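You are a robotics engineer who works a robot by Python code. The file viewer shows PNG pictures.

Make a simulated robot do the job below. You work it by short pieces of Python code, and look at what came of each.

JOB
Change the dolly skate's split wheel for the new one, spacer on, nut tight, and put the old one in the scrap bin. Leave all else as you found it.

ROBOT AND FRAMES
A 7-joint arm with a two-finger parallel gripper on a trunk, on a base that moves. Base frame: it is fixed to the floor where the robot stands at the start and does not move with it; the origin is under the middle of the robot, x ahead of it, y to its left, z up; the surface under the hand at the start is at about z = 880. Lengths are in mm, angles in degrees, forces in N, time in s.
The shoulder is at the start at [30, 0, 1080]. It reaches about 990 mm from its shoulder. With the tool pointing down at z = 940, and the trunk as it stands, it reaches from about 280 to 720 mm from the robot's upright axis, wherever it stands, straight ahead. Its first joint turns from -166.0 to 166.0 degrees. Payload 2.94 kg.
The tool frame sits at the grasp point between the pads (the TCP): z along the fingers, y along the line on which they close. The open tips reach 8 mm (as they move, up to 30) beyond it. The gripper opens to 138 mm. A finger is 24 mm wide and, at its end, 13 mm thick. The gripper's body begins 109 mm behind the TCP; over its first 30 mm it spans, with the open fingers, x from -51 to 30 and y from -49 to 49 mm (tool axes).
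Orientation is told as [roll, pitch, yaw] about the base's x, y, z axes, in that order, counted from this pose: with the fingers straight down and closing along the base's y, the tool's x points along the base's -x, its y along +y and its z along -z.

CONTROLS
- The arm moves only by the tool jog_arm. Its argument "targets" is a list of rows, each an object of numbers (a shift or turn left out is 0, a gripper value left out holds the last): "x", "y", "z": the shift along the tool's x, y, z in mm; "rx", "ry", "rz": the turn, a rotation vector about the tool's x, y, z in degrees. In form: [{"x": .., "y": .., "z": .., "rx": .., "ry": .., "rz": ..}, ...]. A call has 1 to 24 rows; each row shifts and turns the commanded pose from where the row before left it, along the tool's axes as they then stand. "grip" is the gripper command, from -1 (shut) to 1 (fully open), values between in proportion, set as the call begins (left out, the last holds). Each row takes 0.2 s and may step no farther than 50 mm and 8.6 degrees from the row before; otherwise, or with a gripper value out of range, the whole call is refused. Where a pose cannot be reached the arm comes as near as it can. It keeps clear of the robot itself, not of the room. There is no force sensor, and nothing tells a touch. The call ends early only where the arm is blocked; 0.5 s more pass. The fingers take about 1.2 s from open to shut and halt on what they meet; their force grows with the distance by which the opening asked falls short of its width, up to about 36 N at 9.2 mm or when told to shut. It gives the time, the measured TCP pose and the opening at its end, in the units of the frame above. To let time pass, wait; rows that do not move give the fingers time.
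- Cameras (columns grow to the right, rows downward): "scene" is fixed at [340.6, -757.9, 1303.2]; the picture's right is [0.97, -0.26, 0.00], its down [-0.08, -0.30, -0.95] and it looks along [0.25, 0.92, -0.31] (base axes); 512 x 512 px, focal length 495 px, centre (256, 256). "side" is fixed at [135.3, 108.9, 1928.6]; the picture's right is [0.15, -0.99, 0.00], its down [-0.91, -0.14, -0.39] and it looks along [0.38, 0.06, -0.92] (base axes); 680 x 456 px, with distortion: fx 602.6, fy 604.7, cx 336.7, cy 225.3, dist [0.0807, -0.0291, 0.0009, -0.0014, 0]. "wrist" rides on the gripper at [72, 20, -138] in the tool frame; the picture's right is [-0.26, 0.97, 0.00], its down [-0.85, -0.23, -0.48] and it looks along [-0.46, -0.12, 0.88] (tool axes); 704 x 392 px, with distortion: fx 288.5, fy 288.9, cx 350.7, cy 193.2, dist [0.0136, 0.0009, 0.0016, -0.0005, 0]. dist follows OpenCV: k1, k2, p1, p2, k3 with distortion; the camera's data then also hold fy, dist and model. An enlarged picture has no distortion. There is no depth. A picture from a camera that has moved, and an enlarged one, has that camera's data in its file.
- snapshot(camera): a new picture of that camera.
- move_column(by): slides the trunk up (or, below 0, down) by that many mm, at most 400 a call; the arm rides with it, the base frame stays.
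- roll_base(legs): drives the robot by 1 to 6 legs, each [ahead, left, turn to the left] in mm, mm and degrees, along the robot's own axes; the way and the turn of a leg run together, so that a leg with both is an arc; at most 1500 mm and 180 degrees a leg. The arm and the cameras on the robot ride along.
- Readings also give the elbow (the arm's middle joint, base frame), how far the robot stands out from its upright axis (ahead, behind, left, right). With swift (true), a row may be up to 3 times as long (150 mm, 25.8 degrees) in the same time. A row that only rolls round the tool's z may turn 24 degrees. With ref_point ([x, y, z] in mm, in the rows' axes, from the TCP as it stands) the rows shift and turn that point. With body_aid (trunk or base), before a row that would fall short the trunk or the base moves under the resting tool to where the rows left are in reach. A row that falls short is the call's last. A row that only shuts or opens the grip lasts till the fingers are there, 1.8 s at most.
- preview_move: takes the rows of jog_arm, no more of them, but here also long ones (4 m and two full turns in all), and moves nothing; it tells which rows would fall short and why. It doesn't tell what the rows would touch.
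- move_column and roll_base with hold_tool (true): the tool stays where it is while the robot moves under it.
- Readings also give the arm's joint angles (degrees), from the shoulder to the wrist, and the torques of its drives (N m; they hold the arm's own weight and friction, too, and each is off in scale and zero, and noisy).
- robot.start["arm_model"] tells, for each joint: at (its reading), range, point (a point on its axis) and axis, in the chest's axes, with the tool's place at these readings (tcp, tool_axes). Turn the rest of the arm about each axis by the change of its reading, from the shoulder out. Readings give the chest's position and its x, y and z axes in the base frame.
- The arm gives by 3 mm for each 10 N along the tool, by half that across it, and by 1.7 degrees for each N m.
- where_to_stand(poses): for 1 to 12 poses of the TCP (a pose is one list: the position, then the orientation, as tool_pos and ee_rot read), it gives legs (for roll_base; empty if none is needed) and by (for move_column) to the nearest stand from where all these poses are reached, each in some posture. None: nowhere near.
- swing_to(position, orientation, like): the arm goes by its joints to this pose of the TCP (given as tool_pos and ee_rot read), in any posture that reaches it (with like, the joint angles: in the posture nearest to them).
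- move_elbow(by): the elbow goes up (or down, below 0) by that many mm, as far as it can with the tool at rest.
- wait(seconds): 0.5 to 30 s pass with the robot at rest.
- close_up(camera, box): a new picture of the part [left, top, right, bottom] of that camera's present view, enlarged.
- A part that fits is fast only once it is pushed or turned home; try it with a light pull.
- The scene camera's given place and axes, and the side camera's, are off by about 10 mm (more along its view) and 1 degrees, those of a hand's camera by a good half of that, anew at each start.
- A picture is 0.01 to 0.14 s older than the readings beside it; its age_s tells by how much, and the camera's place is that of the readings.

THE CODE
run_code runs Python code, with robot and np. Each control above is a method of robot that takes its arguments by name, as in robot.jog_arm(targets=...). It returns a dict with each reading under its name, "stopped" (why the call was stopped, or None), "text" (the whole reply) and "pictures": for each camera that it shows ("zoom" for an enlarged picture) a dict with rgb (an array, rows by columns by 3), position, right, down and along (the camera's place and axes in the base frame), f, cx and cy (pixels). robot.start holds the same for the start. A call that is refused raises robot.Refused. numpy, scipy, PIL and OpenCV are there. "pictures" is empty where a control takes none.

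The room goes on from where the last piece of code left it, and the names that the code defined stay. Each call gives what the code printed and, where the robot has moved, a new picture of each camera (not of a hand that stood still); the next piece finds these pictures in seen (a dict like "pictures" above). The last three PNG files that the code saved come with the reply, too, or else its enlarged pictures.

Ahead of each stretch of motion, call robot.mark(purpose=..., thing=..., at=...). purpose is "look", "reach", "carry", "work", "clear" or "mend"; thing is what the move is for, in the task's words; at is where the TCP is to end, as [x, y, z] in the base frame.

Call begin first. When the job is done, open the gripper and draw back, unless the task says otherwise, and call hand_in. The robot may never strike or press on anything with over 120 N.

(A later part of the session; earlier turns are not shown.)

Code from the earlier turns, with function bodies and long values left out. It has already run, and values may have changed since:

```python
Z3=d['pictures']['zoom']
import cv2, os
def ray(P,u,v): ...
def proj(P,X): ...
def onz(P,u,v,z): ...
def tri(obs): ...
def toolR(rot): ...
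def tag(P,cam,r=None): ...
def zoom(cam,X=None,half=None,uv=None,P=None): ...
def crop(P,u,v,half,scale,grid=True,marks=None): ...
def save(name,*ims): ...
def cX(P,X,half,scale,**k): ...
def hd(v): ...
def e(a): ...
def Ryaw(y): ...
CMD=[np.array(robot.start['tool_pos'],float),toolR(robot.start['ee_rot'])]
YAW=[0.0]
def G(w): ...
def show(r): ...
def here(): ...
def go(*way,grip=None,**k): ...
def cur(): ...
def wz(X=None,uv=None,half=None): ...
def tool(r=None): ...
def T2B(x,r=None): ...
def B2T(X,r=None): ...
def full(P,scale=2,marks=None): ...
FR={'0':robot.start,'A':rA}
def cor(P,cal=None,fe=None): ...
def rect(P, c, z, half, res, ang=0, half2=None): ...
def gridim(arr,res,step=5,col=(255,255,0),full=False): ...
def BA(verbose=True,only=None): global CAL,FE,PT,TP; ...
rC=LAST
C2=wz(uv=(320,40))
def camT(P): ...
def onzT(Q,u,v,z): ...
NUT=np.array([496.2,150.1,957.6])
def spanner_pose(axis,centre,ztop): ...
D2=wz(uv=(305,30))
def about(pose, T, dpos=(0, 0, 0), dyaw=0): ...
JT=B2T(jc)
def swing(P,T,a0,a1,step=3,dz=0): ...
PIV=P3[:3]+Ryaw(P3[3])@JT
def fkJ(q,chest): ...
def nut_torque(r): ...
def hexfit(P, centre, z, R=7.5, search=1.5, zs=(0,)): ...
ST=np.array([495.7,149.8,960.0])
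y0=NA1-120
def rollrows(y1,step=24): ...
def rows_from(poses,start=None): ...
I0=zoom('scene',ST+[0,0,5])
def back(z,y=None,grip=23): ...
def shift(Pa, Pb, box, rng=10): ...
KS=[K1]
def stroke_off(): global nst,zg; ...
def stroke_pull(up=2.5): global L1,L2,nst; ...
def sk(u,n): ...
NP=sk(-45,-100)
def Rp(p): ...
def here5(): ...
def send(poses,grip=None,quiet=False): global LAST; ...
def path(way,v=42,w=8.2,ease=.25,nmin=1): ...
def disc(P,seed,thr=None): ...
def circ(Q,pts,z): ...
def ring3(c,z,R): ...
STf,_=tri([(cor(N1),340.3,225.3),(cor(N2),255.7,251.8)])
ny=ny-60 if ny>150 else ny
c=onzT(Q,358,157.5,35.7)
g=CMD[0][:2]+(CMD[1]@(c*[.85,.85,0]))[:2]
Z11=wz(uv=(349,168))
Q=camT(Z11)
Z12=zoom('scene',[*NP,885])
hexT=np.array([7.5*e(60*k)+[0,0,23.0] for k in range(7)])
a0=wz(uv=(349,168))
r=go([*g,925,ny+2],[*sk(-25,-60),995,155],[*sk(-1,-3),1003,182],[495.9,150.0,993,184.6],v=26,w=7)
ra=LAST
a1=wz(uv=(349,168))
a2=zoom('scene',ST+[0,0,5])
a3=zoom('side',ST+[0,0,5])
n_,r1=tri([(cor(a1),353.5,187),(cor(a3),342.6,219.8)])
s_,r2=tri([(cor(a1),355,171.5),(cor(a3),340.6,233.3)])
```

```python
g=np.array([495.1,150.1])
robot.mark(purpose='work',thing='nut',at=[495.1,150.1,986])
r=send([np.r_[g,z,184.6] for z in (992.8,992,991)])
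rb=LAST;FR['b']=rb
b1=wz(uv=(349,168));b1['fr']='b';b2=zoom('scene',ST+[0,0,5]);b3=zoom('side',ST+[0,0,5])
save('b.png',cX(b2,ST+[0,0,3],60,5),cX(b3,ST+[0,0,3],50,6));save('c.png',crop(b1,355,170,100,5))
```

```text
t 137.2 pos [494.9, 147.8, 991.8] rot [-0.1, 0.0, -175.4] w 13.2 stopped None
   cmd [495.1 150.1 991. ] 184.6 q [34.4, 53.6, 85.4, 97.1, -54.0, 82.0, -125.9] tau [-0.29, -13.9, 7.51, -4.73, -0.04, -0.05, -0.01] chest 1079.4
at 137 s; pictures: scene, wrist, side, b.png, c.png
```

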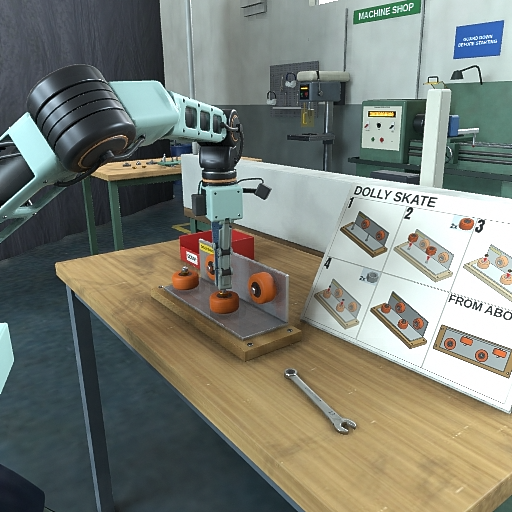

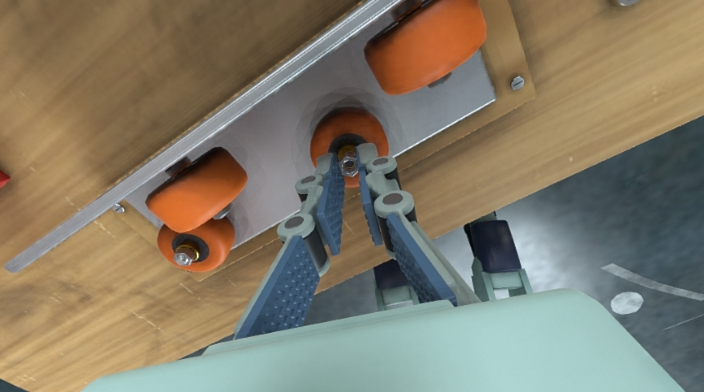

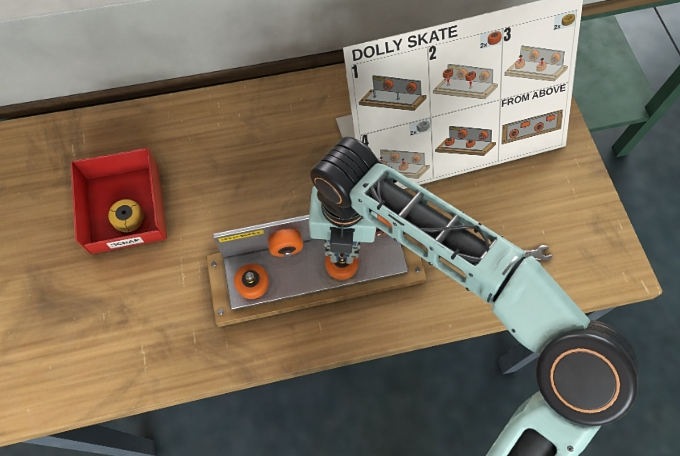

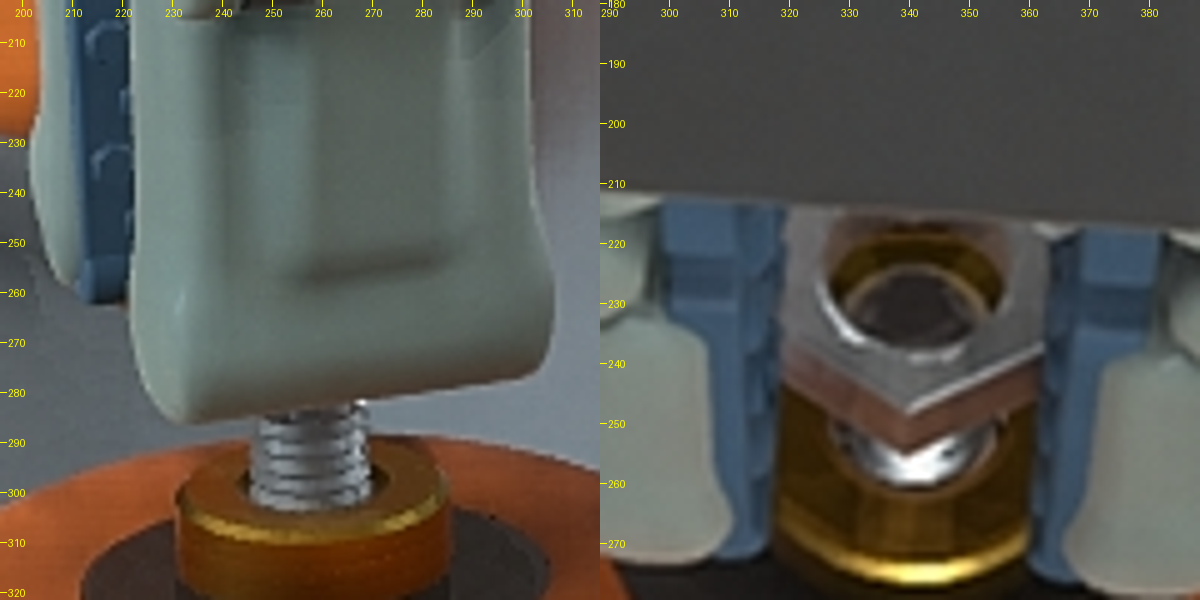

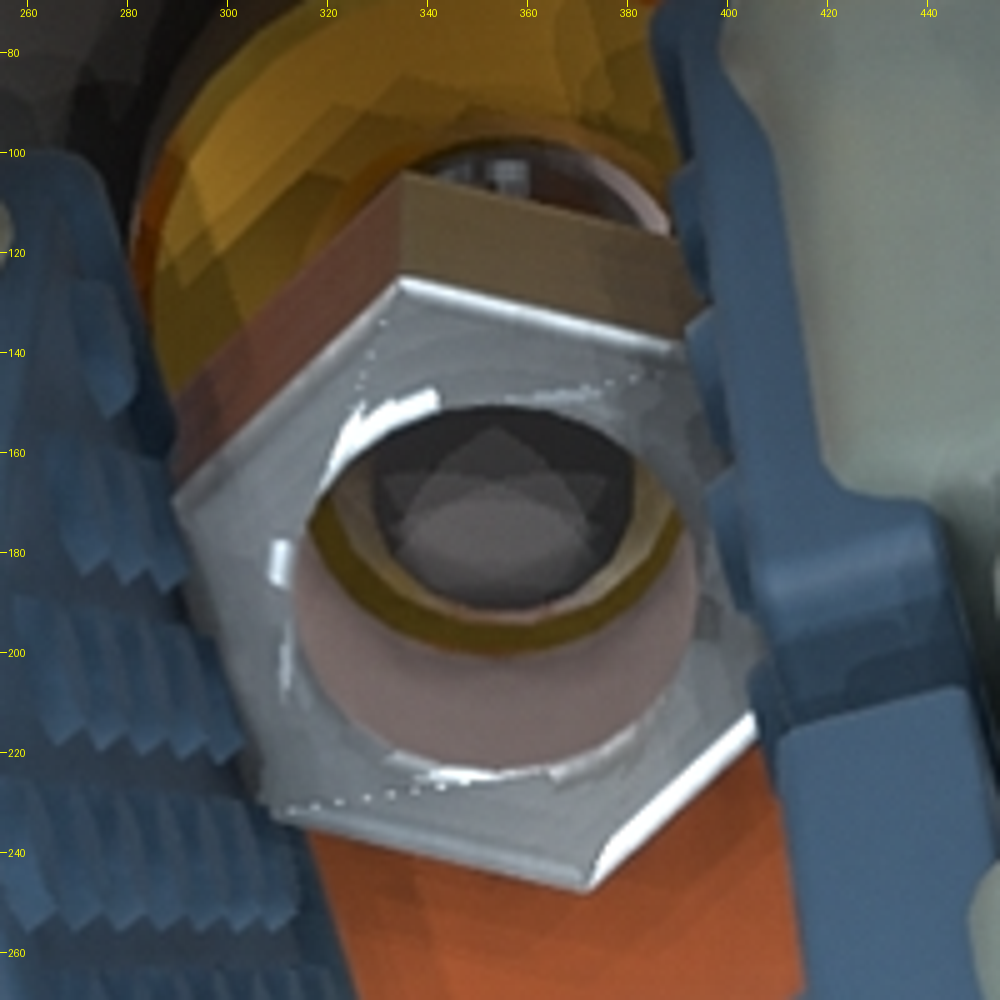

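```python
r=send([np.r_[g,z,184.6] for z in (989.5,988,986.5,985.8)])
b4=zoom('scene',ST+[0,0,5]);b5=wz(uv=(349,168))
sank=shift(b2,b4,(222,250,306,286),rng=30);print('sank mm',sank[1]/2.8,sank)
if sank[1]/2.8>1.2:
    r=send(rollrows(y0,step=20))
b6=zoom('scene',ST+[0,0,5]);b7=wz(uv=(349,168))
save('a.png',cX(b4,ST,50,6),cX(b6,ST,50,6),cX(KS[-1],ST,50,6));save('b.png',crop(b5,355,180,100,4),crop(b7,355,180,100,4))
```

```text
t 138.1 pos [494.6, 148.1, 988.3] rot [0.0, -0.1, -175.4] w 13.2 stopped None
   cmd [495.1 150.1 985.8] 184.6 q [34.1, 53.8, 85.0, 97.2, -54.2, 81.8, -125.8] tau [-0.85, -12.4, 6.72, -5.17, -0.49, -0.96, -0.09] chest 1079.5
sank mm 4.017857142857143 (-1.0, 11.25, 0.74)
t 141.5 pos [494.7, 148.0, 986.3] rot [0.3, 0.1, -115.6] w 13.2 stopped None
   cmd [495.1 150.1 985.8] -115.39 q [-0.1, 23.2, 22.4, 97.7, -10.2, 61.0, 141.4] tau [-1.34, -13.4, 2.64, -6.83, 0.8, -0.05, 0.02] chest 1079.5
at 142 s; pictures: scene, wrist, side, a.png, b.png
```

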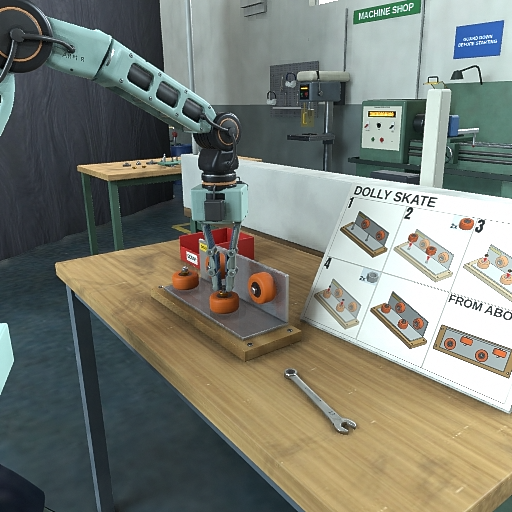

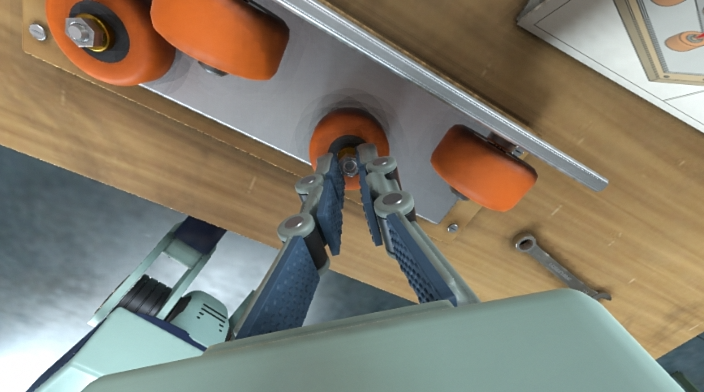

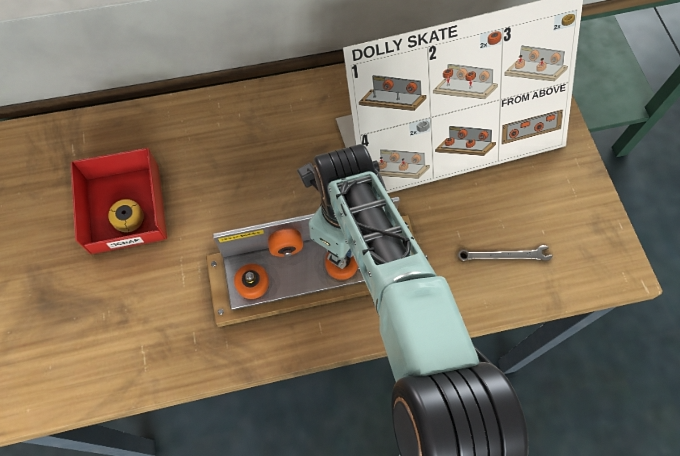

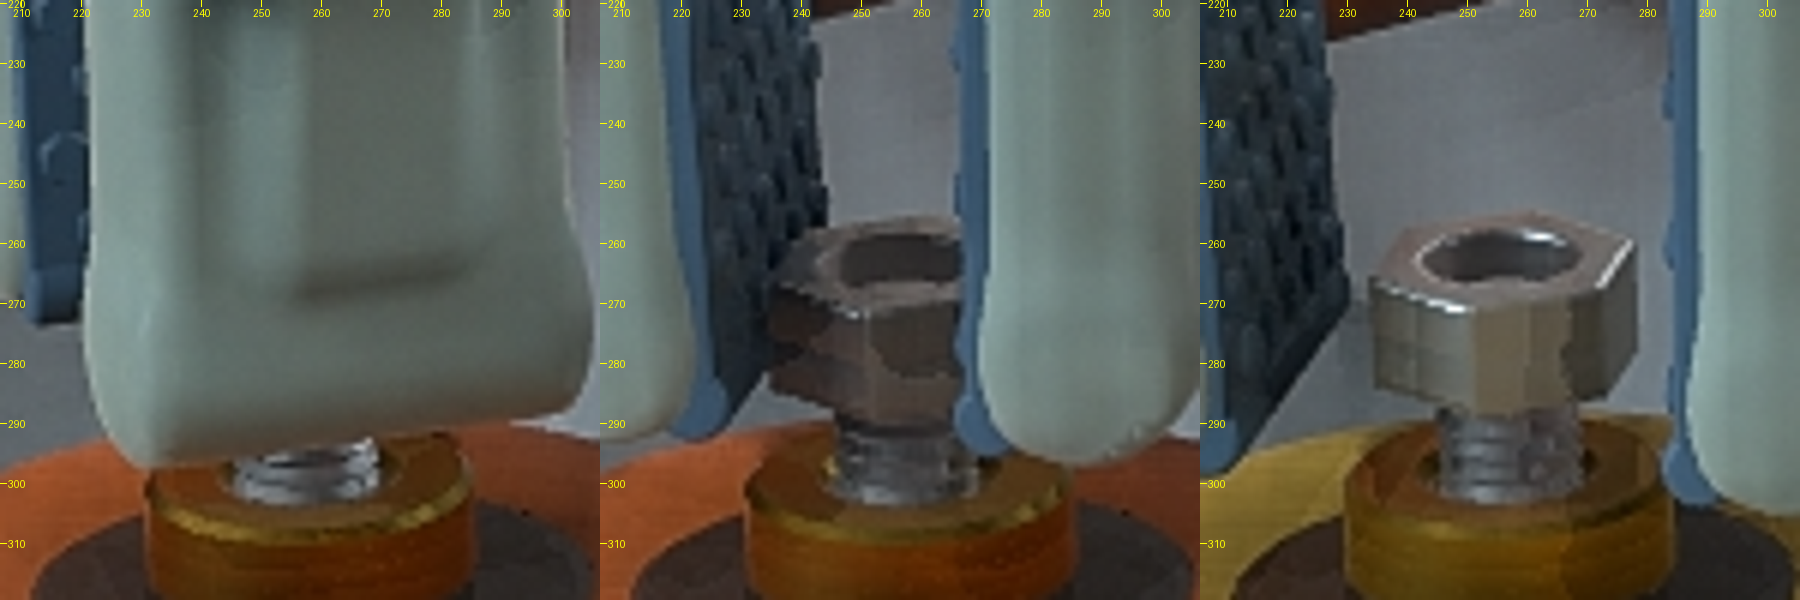

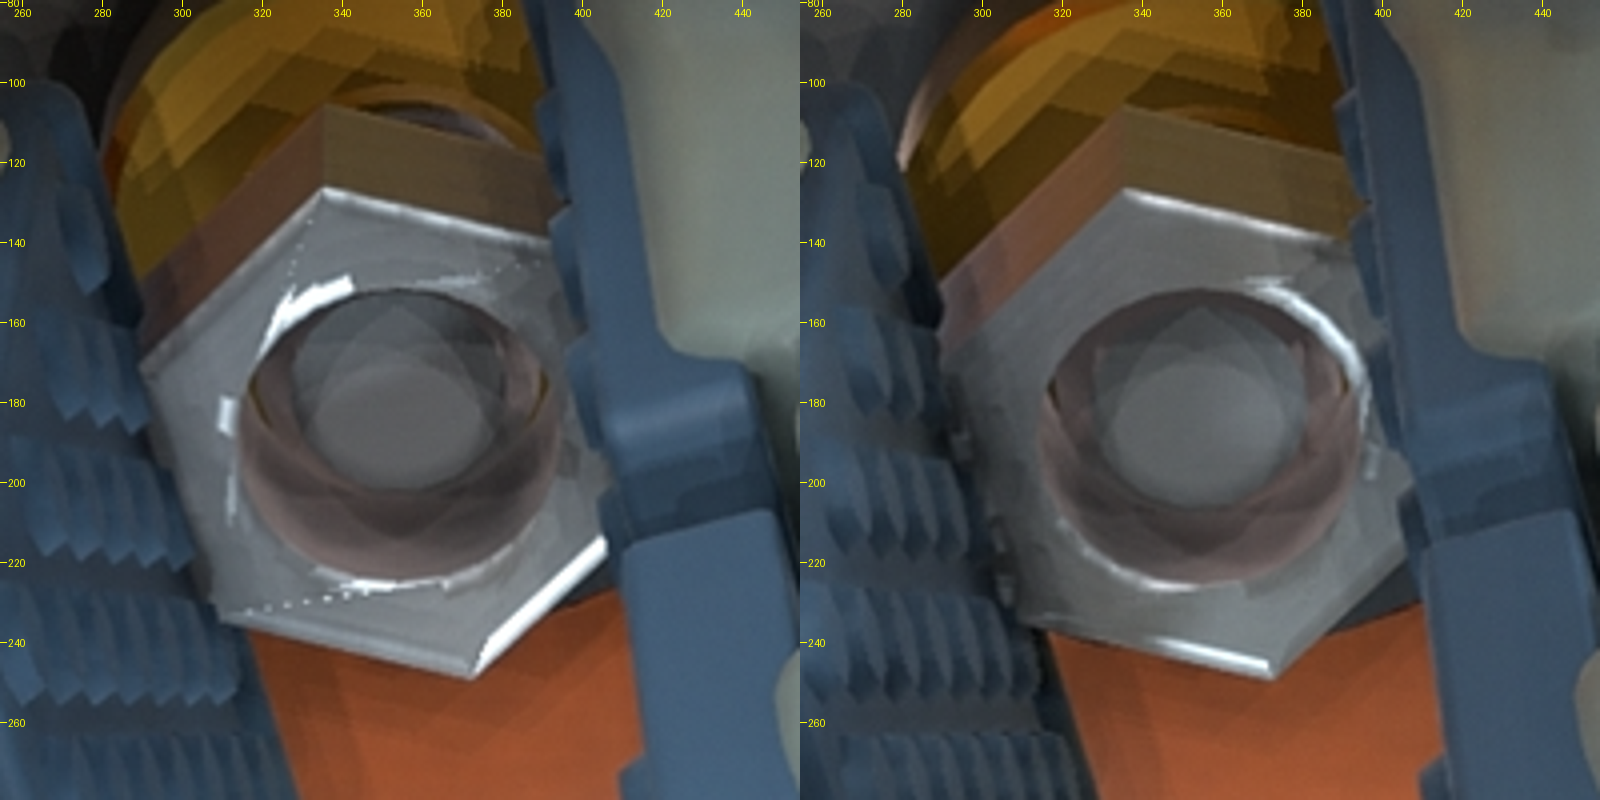

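```python
r=send([np.r_[g,989.3,y0]])
b8=zoom('scene',ST+[0,0,5]);b9=wz(uv=(349,168))
s=shift(b6,b8,(236,262,264,292));print('nut moved px',s)
save('a.png',cX(b6,ST,50,6),cX(b8,ST,50,6))
```

```text
t 141.9 pos [494.8, 148.0, 986.3] rot [0.2, 0.0, -115.5] w 13.2 stopped None
   cmd [495.1 150.1 989.3] -115.39 q [-0.1, 23.1, 22.4, 97.6, -10.1, 61.1, 141.4] tau [-0.7, -16.9, 3.11, -9.44, 0.63, -0.18, -0.07] chest 1079.4
nut moved px (-0.25, 0.0, 0.96)
at 142 s; pictures: scene, wrist, side, a.png
```

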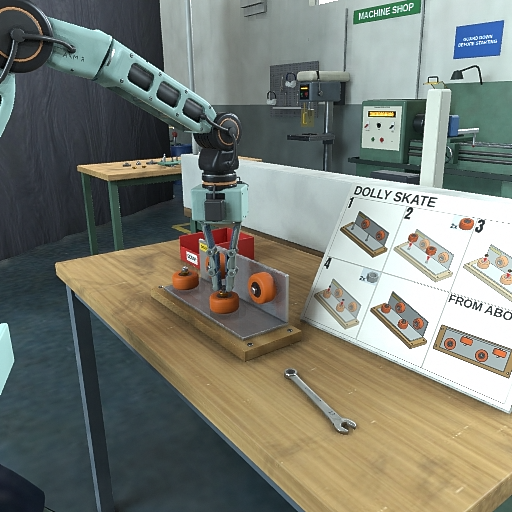

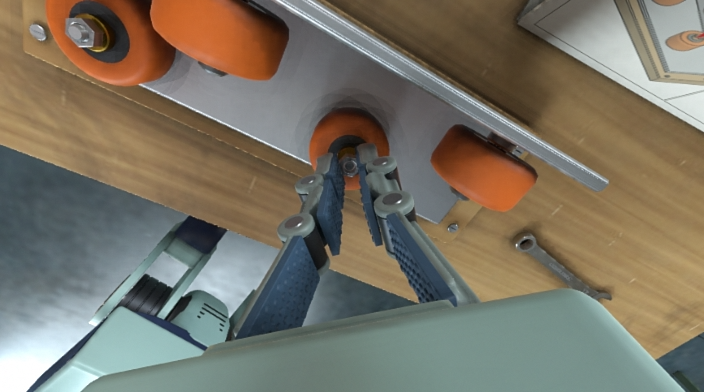

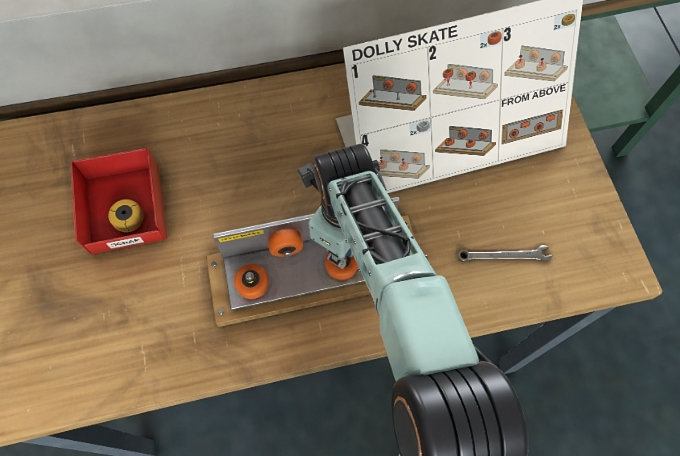

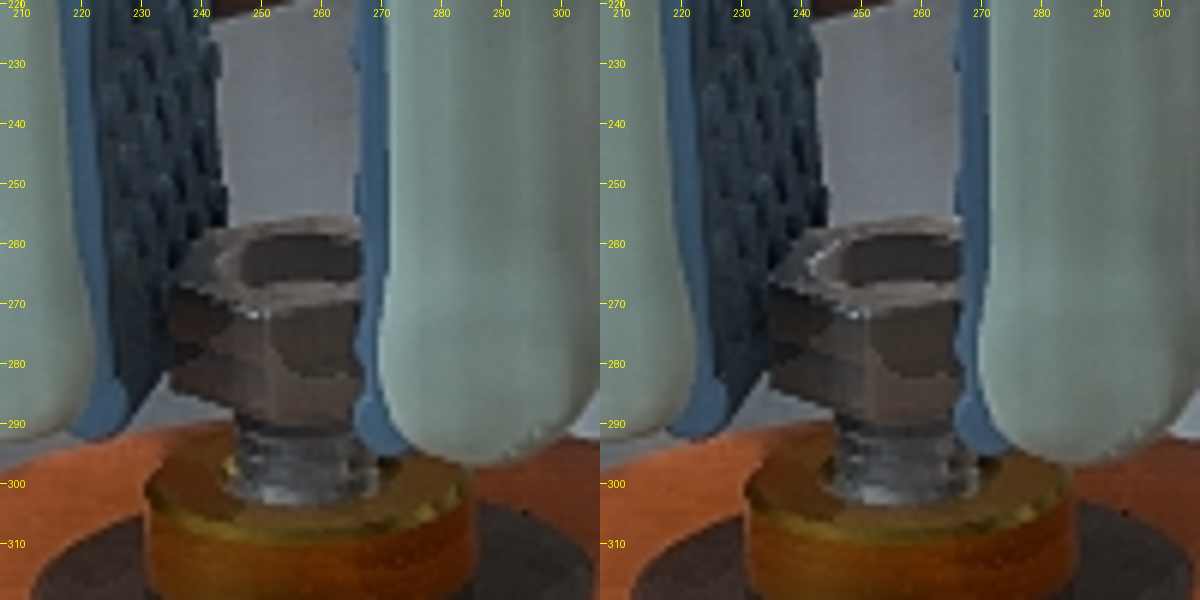

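```python
AX=np.array([495.7,149.9]);rise=5.0;ON=[b8]
robot.mark(purpose='work',thing='nut',at=[495.7,149.9,981])
for i in range(4):
    z=980.7+rise
    r=send([np.r_[AX,z,YAW[0]]],grip=23,quiet=True)
    r=send(rollrows(y0+300),quiet=True)
    r=send([here5()],grip=0,quiet=True);assert 12<r['grip_width']<14,r['grip_width']
    r=send(rollrows(y0));rise-=1.04
    K=zoom('scene',ST+[0,0,5]);dv=int(round(2.9*i));s=shift(ON[-1],K,(236,262+dv,264,288+dv));ON.append(K);print('nut moved px',s)
    if abs(s[1]-2.9)>1.2 or abs(r['joint torques'][6])>.25: print('check');break
save('a.png',*[cX(K,ST,40,5) for K in ON[1:]+[I0]]);c1_=wz(uv=(349,168));save('b.png',full(c1_,2))
```

```text
t 150.1 pos [496.0, 147.8, 985.3] rot [0.2, -0.1, -115.6] w 13.2 stopped None
   cmd [495.7 149.9 985.7] -115.39 q [0.8, 23.6, 23.8, 97.6, -10.8, 60.9, 142.0] tau [0.42, -16.46, 1.88, -8.73, -0.03, -0.11, -0.11] chest 1080.0
nut moved px (-0.25, 3.0, 0.77)
t 158.8 pos [496.0, 149.0, 983.1] rot [0.0, 0.1, -115.4] w 13.2 stopped None
   cmd [495.7  149.9  984.66] -115.39 q [-0.6, 23.5, 21.8, 97.6, -9.6, 60.7, 140.9] tau [0.34, -18.33, 2.28, -9.54, 0.15, -0.09, -0.08] chest 1079.9
nut moved px (0.0, 2.75, 0.74)
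t 167.1 pos [495.5, 148.8, 982.9] rot [0.0, 0.1, -115.5] w 13.0 stopped None
   cmd [495.7  149.9  983.62] -115.39 q [0.6, 23.8, 23.4, 97.7, -10.5, 60.6, 141.7] tau [-0.18, -15.69, 2.35, -7.11, 0.02, 0.13, 0.01] chest 1080.2
nut moved px (0.0, 2.75, 0.77)
t 174.6 pos [496.2, 148.6, 981.7] rot [-0.1, 0.0, -115.8] w 13.1 stopped None
   cmd [495.7  149.9  982.58] -115.39 q [0.4, 23.9, 23.1, 97.7, -10.5, 60.6, 141.9] tau [-1.43, -17.14, 2.59, -9.57, 0.39, -0.55, 0.08] chest 1079.8
nut moved px (-0.5, 1.5, 0.83)
check
at 175 s; pictures: scene, wrist, side, a.png, b.png
```

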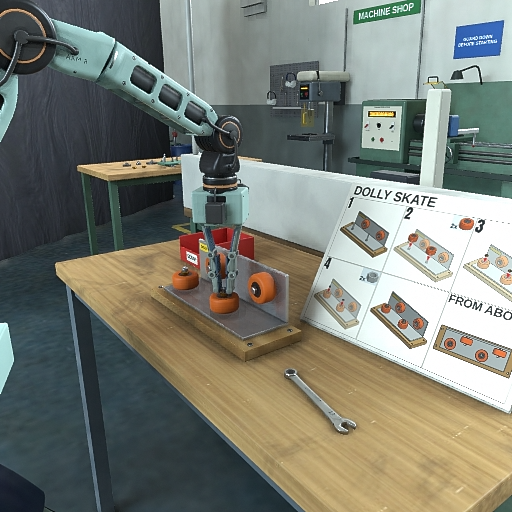

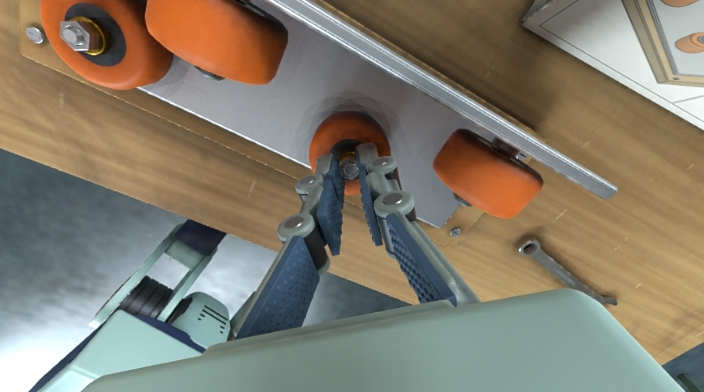

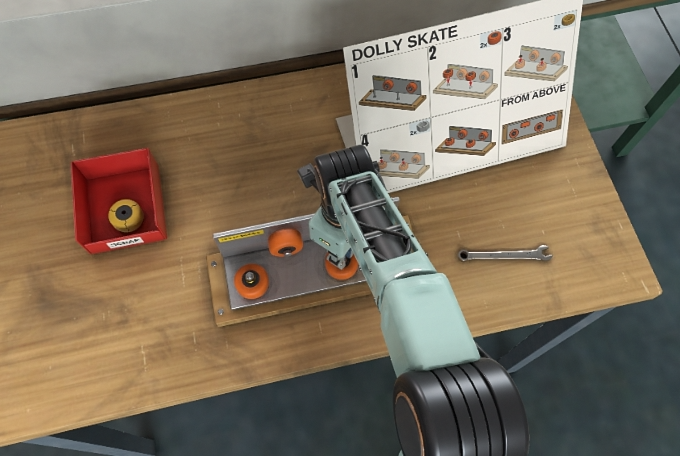

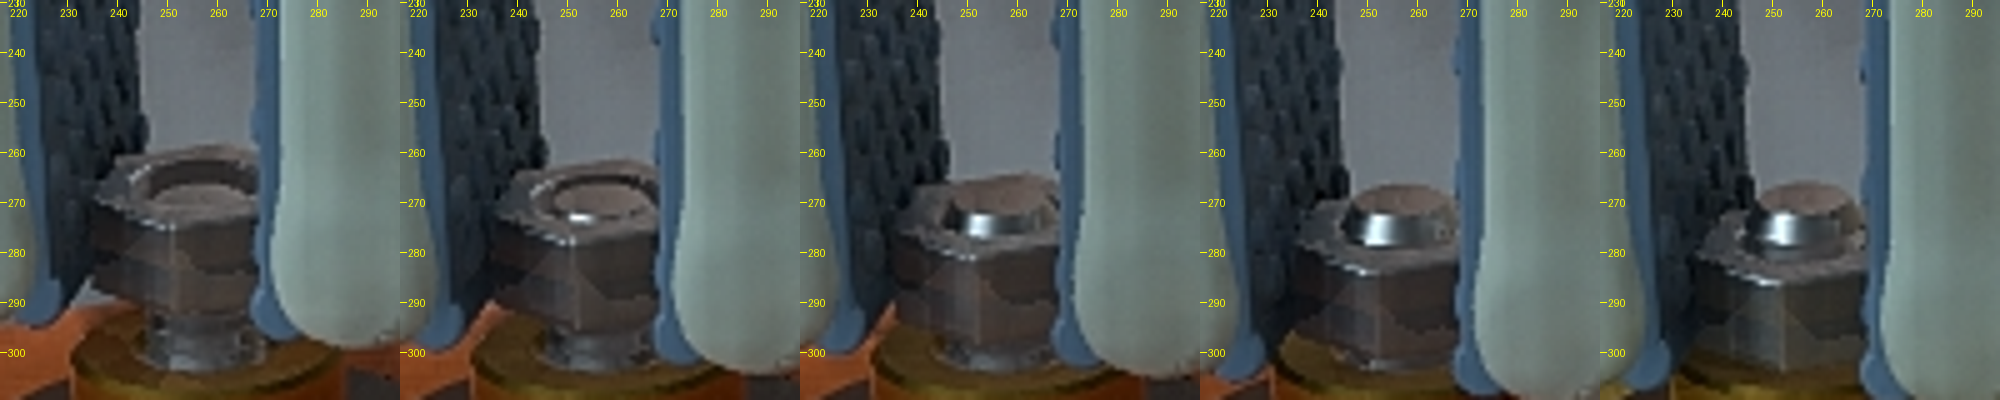

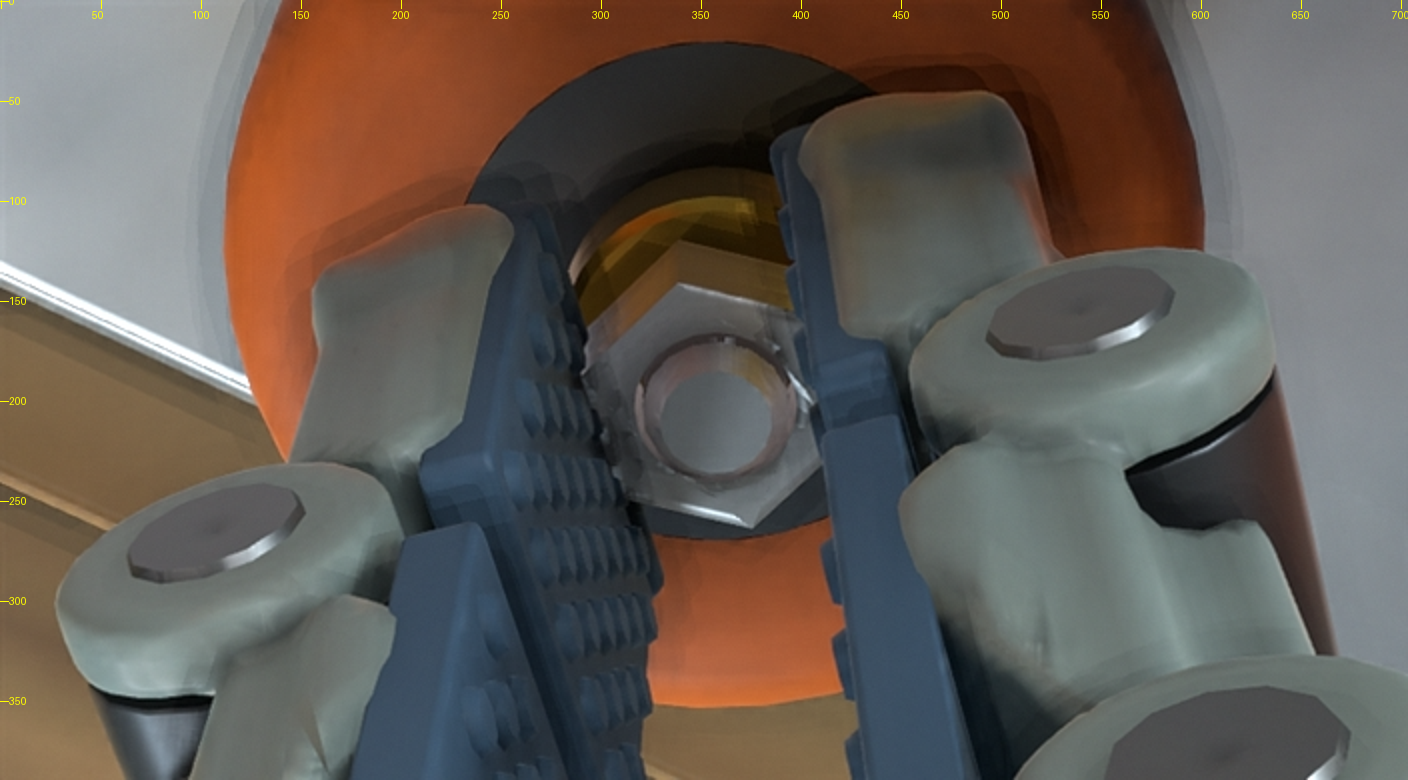

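```python
s=shift(ON[-1],I0,(238,279,262,290));print('to the 43-degree-loose height, px',s,'deg',s[1]/2.8/1.25*360)
z=981.6
r=send([np.r_[AX,z,YAW[0]]],grip=23,quiet=True)
r=send(rollrows(y0+300),quiet=True)
r=send([here5()],grip=0,quiet=True);assert 12<r['grip_width']<14
r=send(rollrows(y0+300-220))
tot=220
while tot<300 and abs(r['joint torques'][6])<.22 and r['grip_width']<13.6:
    tot+=20;r=send(rollrows(y0+300-tot,step=10))
print(tot)
K=zoom('scene',ST+[0,0,5]);c1_=wz(uv=(349,168));save('a.png',cX(K,ST,40,5),cX(I0,ST,40,5));save('b.png',full(c1_,2))
```

```text
to the 43-degree-loose height, px (-0.75, 2.0, 0.93) deg 205.7142857142857
t 182.0 pos [495.4, 148.9, 980.6] rot [0.1, 0.1, -35.2] w 13.1 stopped None
   cmd [495.7 149.9 981.6] -35.39 q [12.5, 27.0, 39.4, 97.9, -18.8, 61.9, 68.0] tau [0.1, -17.17, 4.14, -8.82, 0.2, -0.01, -0.08] chest 1080.0
t 183.3 pos [495.6, 149.0, 980.6] rot [-0.1, 0.2, -55.3] w 13.1 stopped None
   cmd [495.7 149.9 981.6] -55.39 q [9.0, 25.9, 34.5, 97.8, -16.1, 61.3, 85.9] tau [0.37, -19.4, 3.42, -10.45, 0.06, -0.16, -0.03] chest 1080.0
t 184.1 pos [495.7, 149.1, 980.5] rot [-0.1, 0.2, -75.4] w 13.1 stopped None
   cmd [495.7 149.9 981.6] -75.39 q [5.3, 24.9, 29.7, 97.9, -13.6, 60.9, 104.0] tau [0.26, -19.44, 3.03, -10.39, 0.23, -0.37, -0.12] chest 1080.0
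t 184.8 pos [495.8, 149.2, 980.6] rot [0.1, -0.1, -95.1] w 13.1 stopped None
   cmd [495.7 149.9 981.6] -95.39 q [3.0, 24.3, 26.6, 97.9, -12.2, 60.6, 122.7] tau [0.12, -19.02, 2.43, -11.23, 0.36, -0.5, 0.27] chest 1079.8
280
at 185 s; pictures: scene, wrist, side, a.png, b.png
```

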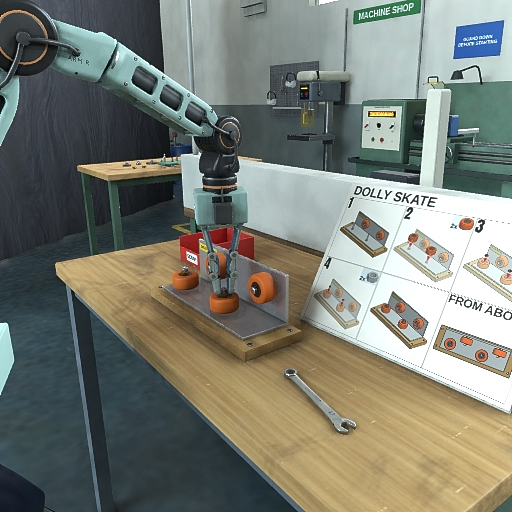

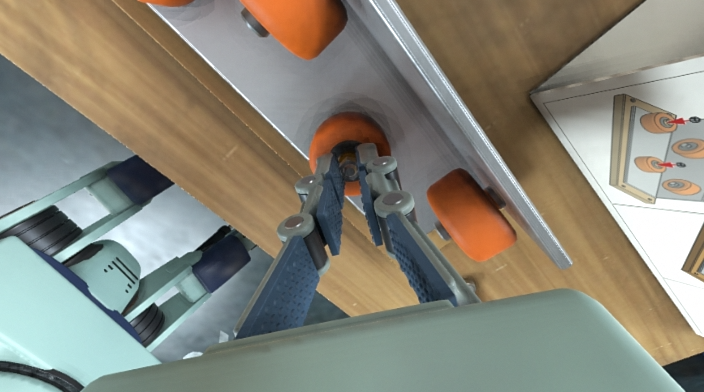

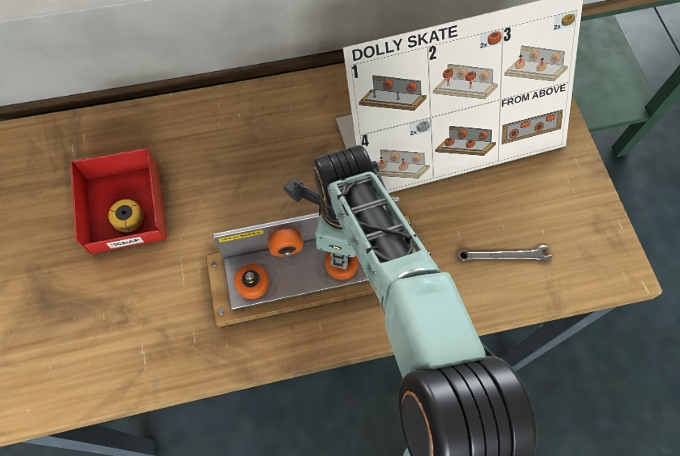

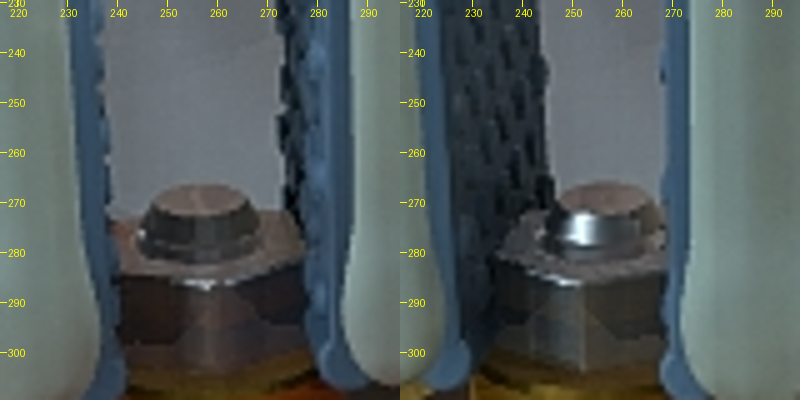

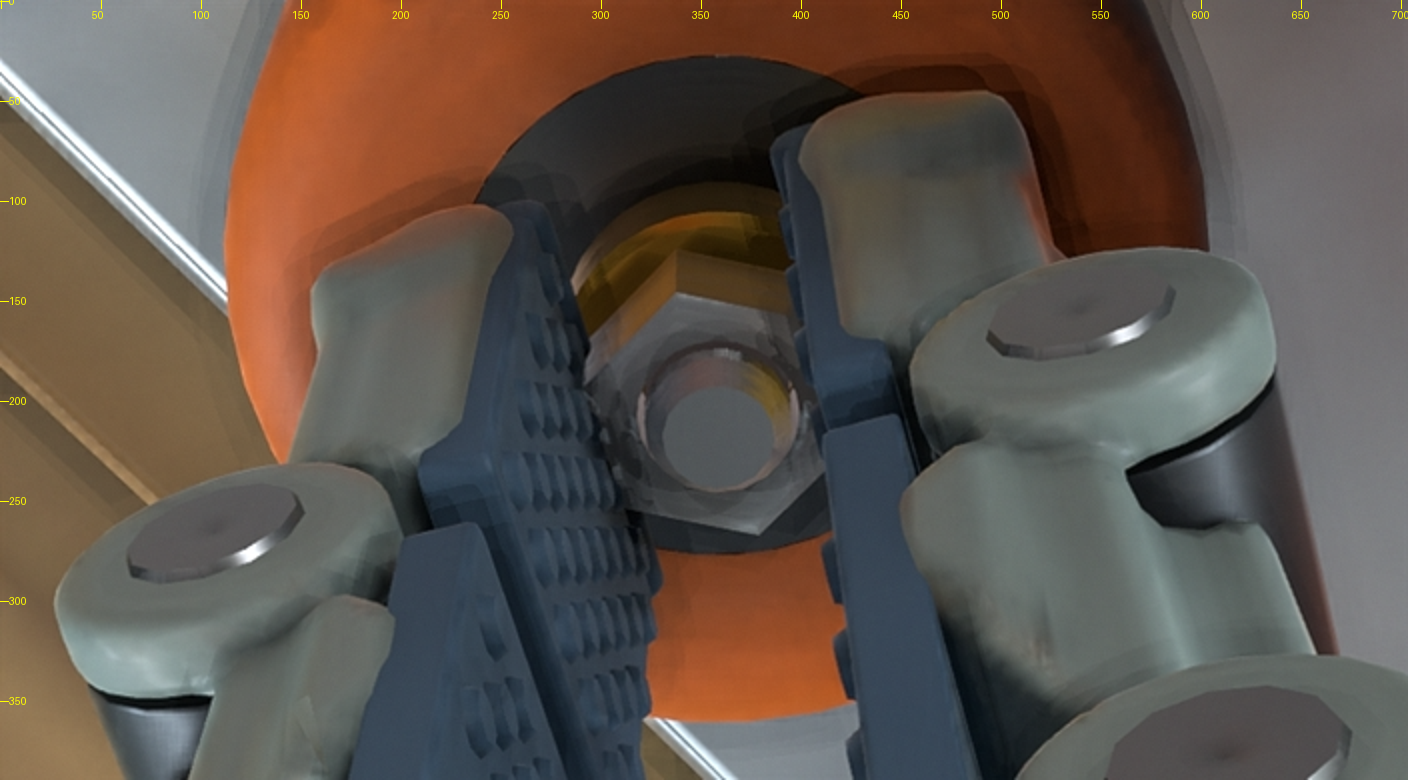

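```python
d1=zoom('side',uv=(505,255),half=60)
c0=np.array([577.,-143,0])
save('c.png',*[gridim(rect(P,c0,884.5,95,.2,-79.2,30),.2,10) for P in (Z3,d1)])
robot.mark(purpose='clear',thing='nut',at=[495.7,149.9,1000])
r=send([here5(),here5()]+path([[495.7,149.9,1003,YAW[0]+12]],v=12),grip=30,quiet=True)
robot.mark(purpose='reach',thing='spanner',at=[573,-140.7,907])
r=go([490,100,1030,-50],[520,-30,1015,40],[570,-135,955,95],[573,-140.7,928,100.3],v=40,w=8.5)
FR['d']=LAST;d2=cur()['wrist'] if False else robot.snapshot(camera='wrist')['pictures']['wrist'];d2['cam']='wrist'
d3=wz(uv=(345,110),half=190);d3['fr']='d'
Q=camT(d3);zt=928-884.5
save('a.png',full(d3,2,[(proj(Q,[[90,0,zt],[-80,0,zt]]),'cyan'),(proj(Q,[[72.5,-7.74,zt],[76.16,5.44,zt]]),'red',1)]))
d4=zoom('side',ST);x,uv=hexfit(d4,ST,957.5);print(x);d5=zoom('scene',ST)
save('b.png',cX(d4,ST-[0,0,5],50,6,marks=[(uv,'red')]),cX(d5,ST-[0,0,5],50,6))
```

```text
t 192.1 pos [573.1, -141.7, 927.7] rot [0.0, -0.2, 100.4] w 30.5 stopped None
   cmd [ 573.  -140.7  928. ] 100.3 q [48.1, 48.6, 54.5, 84.0, -40.8, 68.7, -88.1] tau [0.0, -18.84, 6.17, -6.13, 0.1, -0.06, -0.03] chest 1079.7
[495.29 149.21  27.11]
at 192 s; pictures: scene, wrist, side, c.png, a.png, b.png
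```

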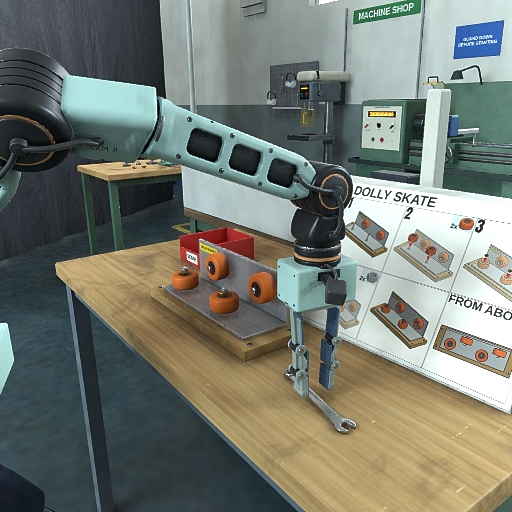

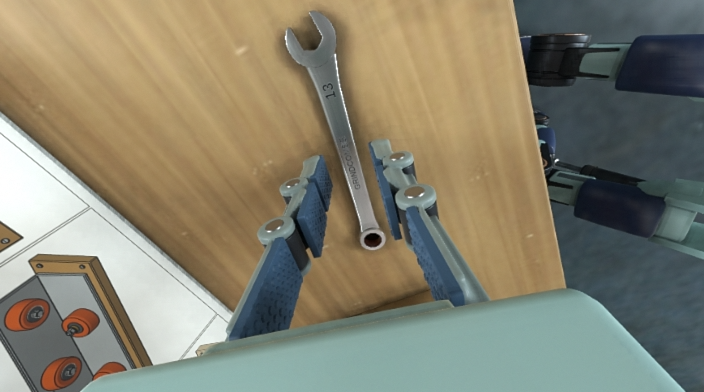

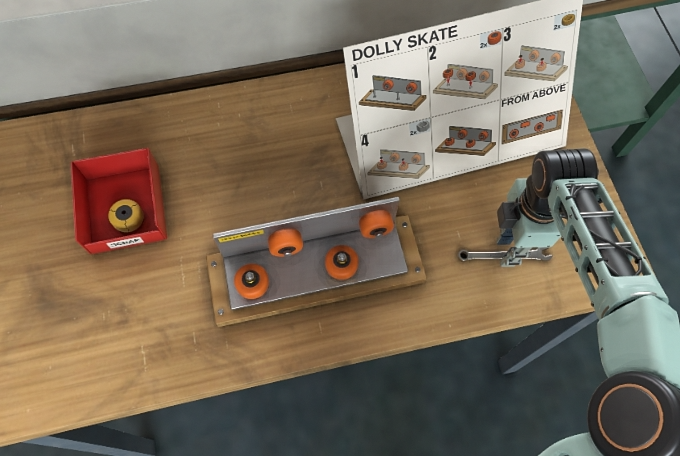

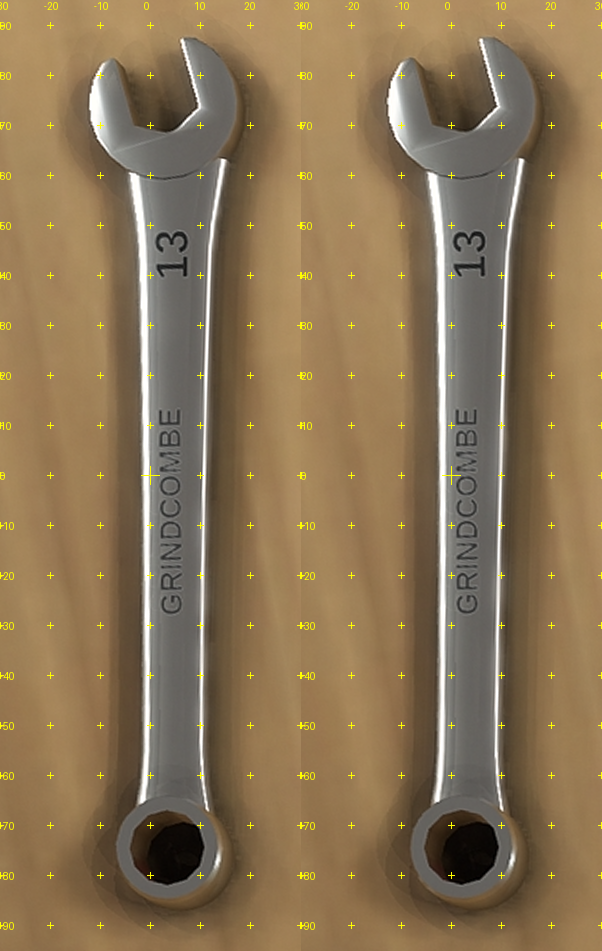

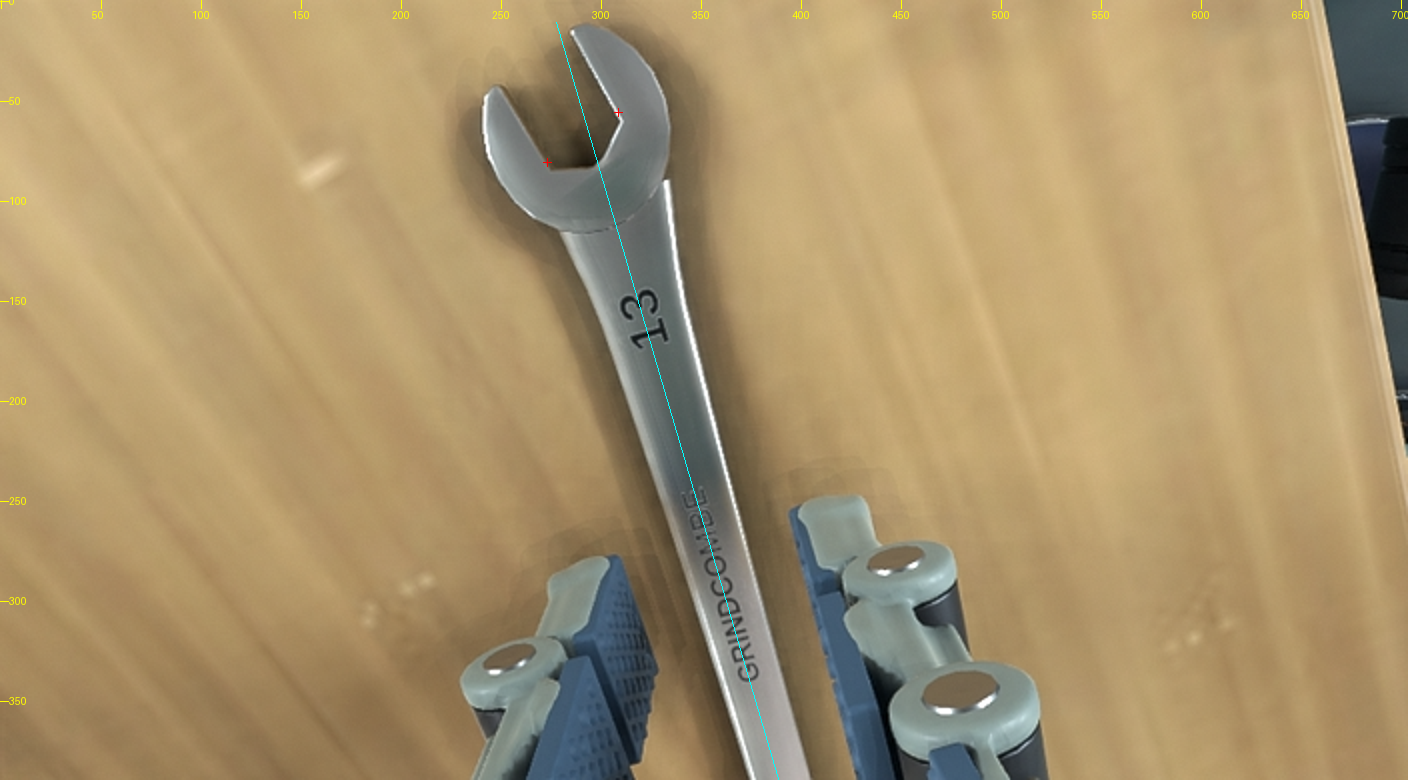

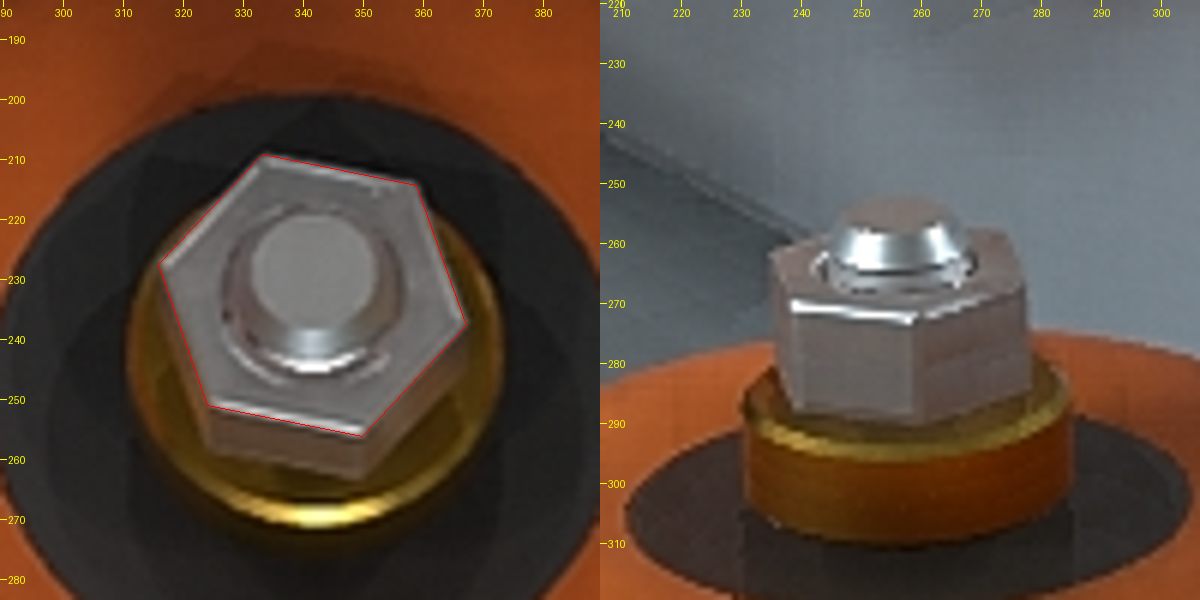

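```python
NA2=x[2]
r=go([573.2,-141,915,100.3],[573.2,-141,906.8,100.3],v=8,grip=21)
r=send([here5()],grip=0);FR['e']=LAST
e1=wz(uv=(305,30));e1['fr']='e';e2=zoom('scene',T2B([0,0,20]))
sh=shift(D2,e1,(290,190,470,330),rng=25) if False else None
m=cv2.matchTemplate(cv2.cvtColor(e1['rgb'],cv2.COLOR_RGB2GRAY),cv2.cvtColor(C2['rgb'],cv2.COLOR_RGB2GRAY)[120:300,180:420],cv2.TM_CCOEFF_NORMED);_,sc_,_,(mu,mv)=cv2.minMaxLoc(m)
FR['C']=rC
tA=onzT(camT(C2),230,259,24.3);tB=onzT(camT(e1),230+mu-180,259+mv-120,24.3);print('jaw shift in hand',tB-tA,sc_)
JT2=JT+np.r_[(tB-tA)[:2],0]
assert np.linalg.norm(tB-tA)<3 and 12.5<r['grip_width']<14.5
yaw2=185.5+NA2-21.5
H2_=np.r_[PIV+[0,0,2]-18.5*e(NA2)-Ryaw(yaw2)@JT2,yaw2];print(H2_)
robot.mark(purpose='carry',thing='spanner',at=[float(a) for a in H2_[:3]])
r=go([568,-135,945,101],[500,-55,995,132],[415,85,1000,180],H2_+np.r_[-3*e(NA2),0]+[0,0,7,0],H2_,v=36)
rf=LAST;FR['f']=rf
f1=zoom('scene',NUT+[-10,0,0]);f2=wz(uv=(305,30));f1['fr']=f2['fr']='f'
save('a.png',crop(f1,260,262,60,8),crop(e2,285,290,60,4));save('b.png',full(f2,2))
```

```text
t 193.2 pos [572.7, -142.4, 909.6] rot [-0.1, -0.1, 100.4] w 21.3 stopped None
   cmd [ 573.2 -141.   906.8] 100.3 q [47.5, 49.9, 53.3, 84.8, -41.8, 66.6, -87.5] tau [-0.31, -15.0, 4.94, -4.95, -0.06, -0.28, 0.01] chest 1079.9
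t 194.2 pos [572.4, -142.1, 907.9] rot [0.0, 0.1, 100.4] w 13.5 stopped None
   cmd [ 573.2 -141.   906.8] 100.3 q [47.5, 49.8, 53.2, 85.1, -41.9, 66.4, -87.4] tau [-0.51, -16.13, 5.54, -5.36, 0.01, -0.29, 0.02] chest 1079.7
jaw shift in hand [-2.77 -0.38  0.  ] 0.9661651253700256
[405.37 122.58 984.84 191.11]
t 197.7 pos [405.7, 121.1, 984.7] rot [-0.1, 0.2, -169.1] w 13.5 stopped None
   cmd [405.37 122.58 984.84] 191.11 q [49.2, 38.3, 88.4, 116.6, -42.0, 68.3, -134.0] tau [0.48, -9.77, 6.27, -5.83, 0.0, -0.06, 0.01] chest 1080.0
at 198 s; pictures: scene, wrist, side, a.png, b.png
```

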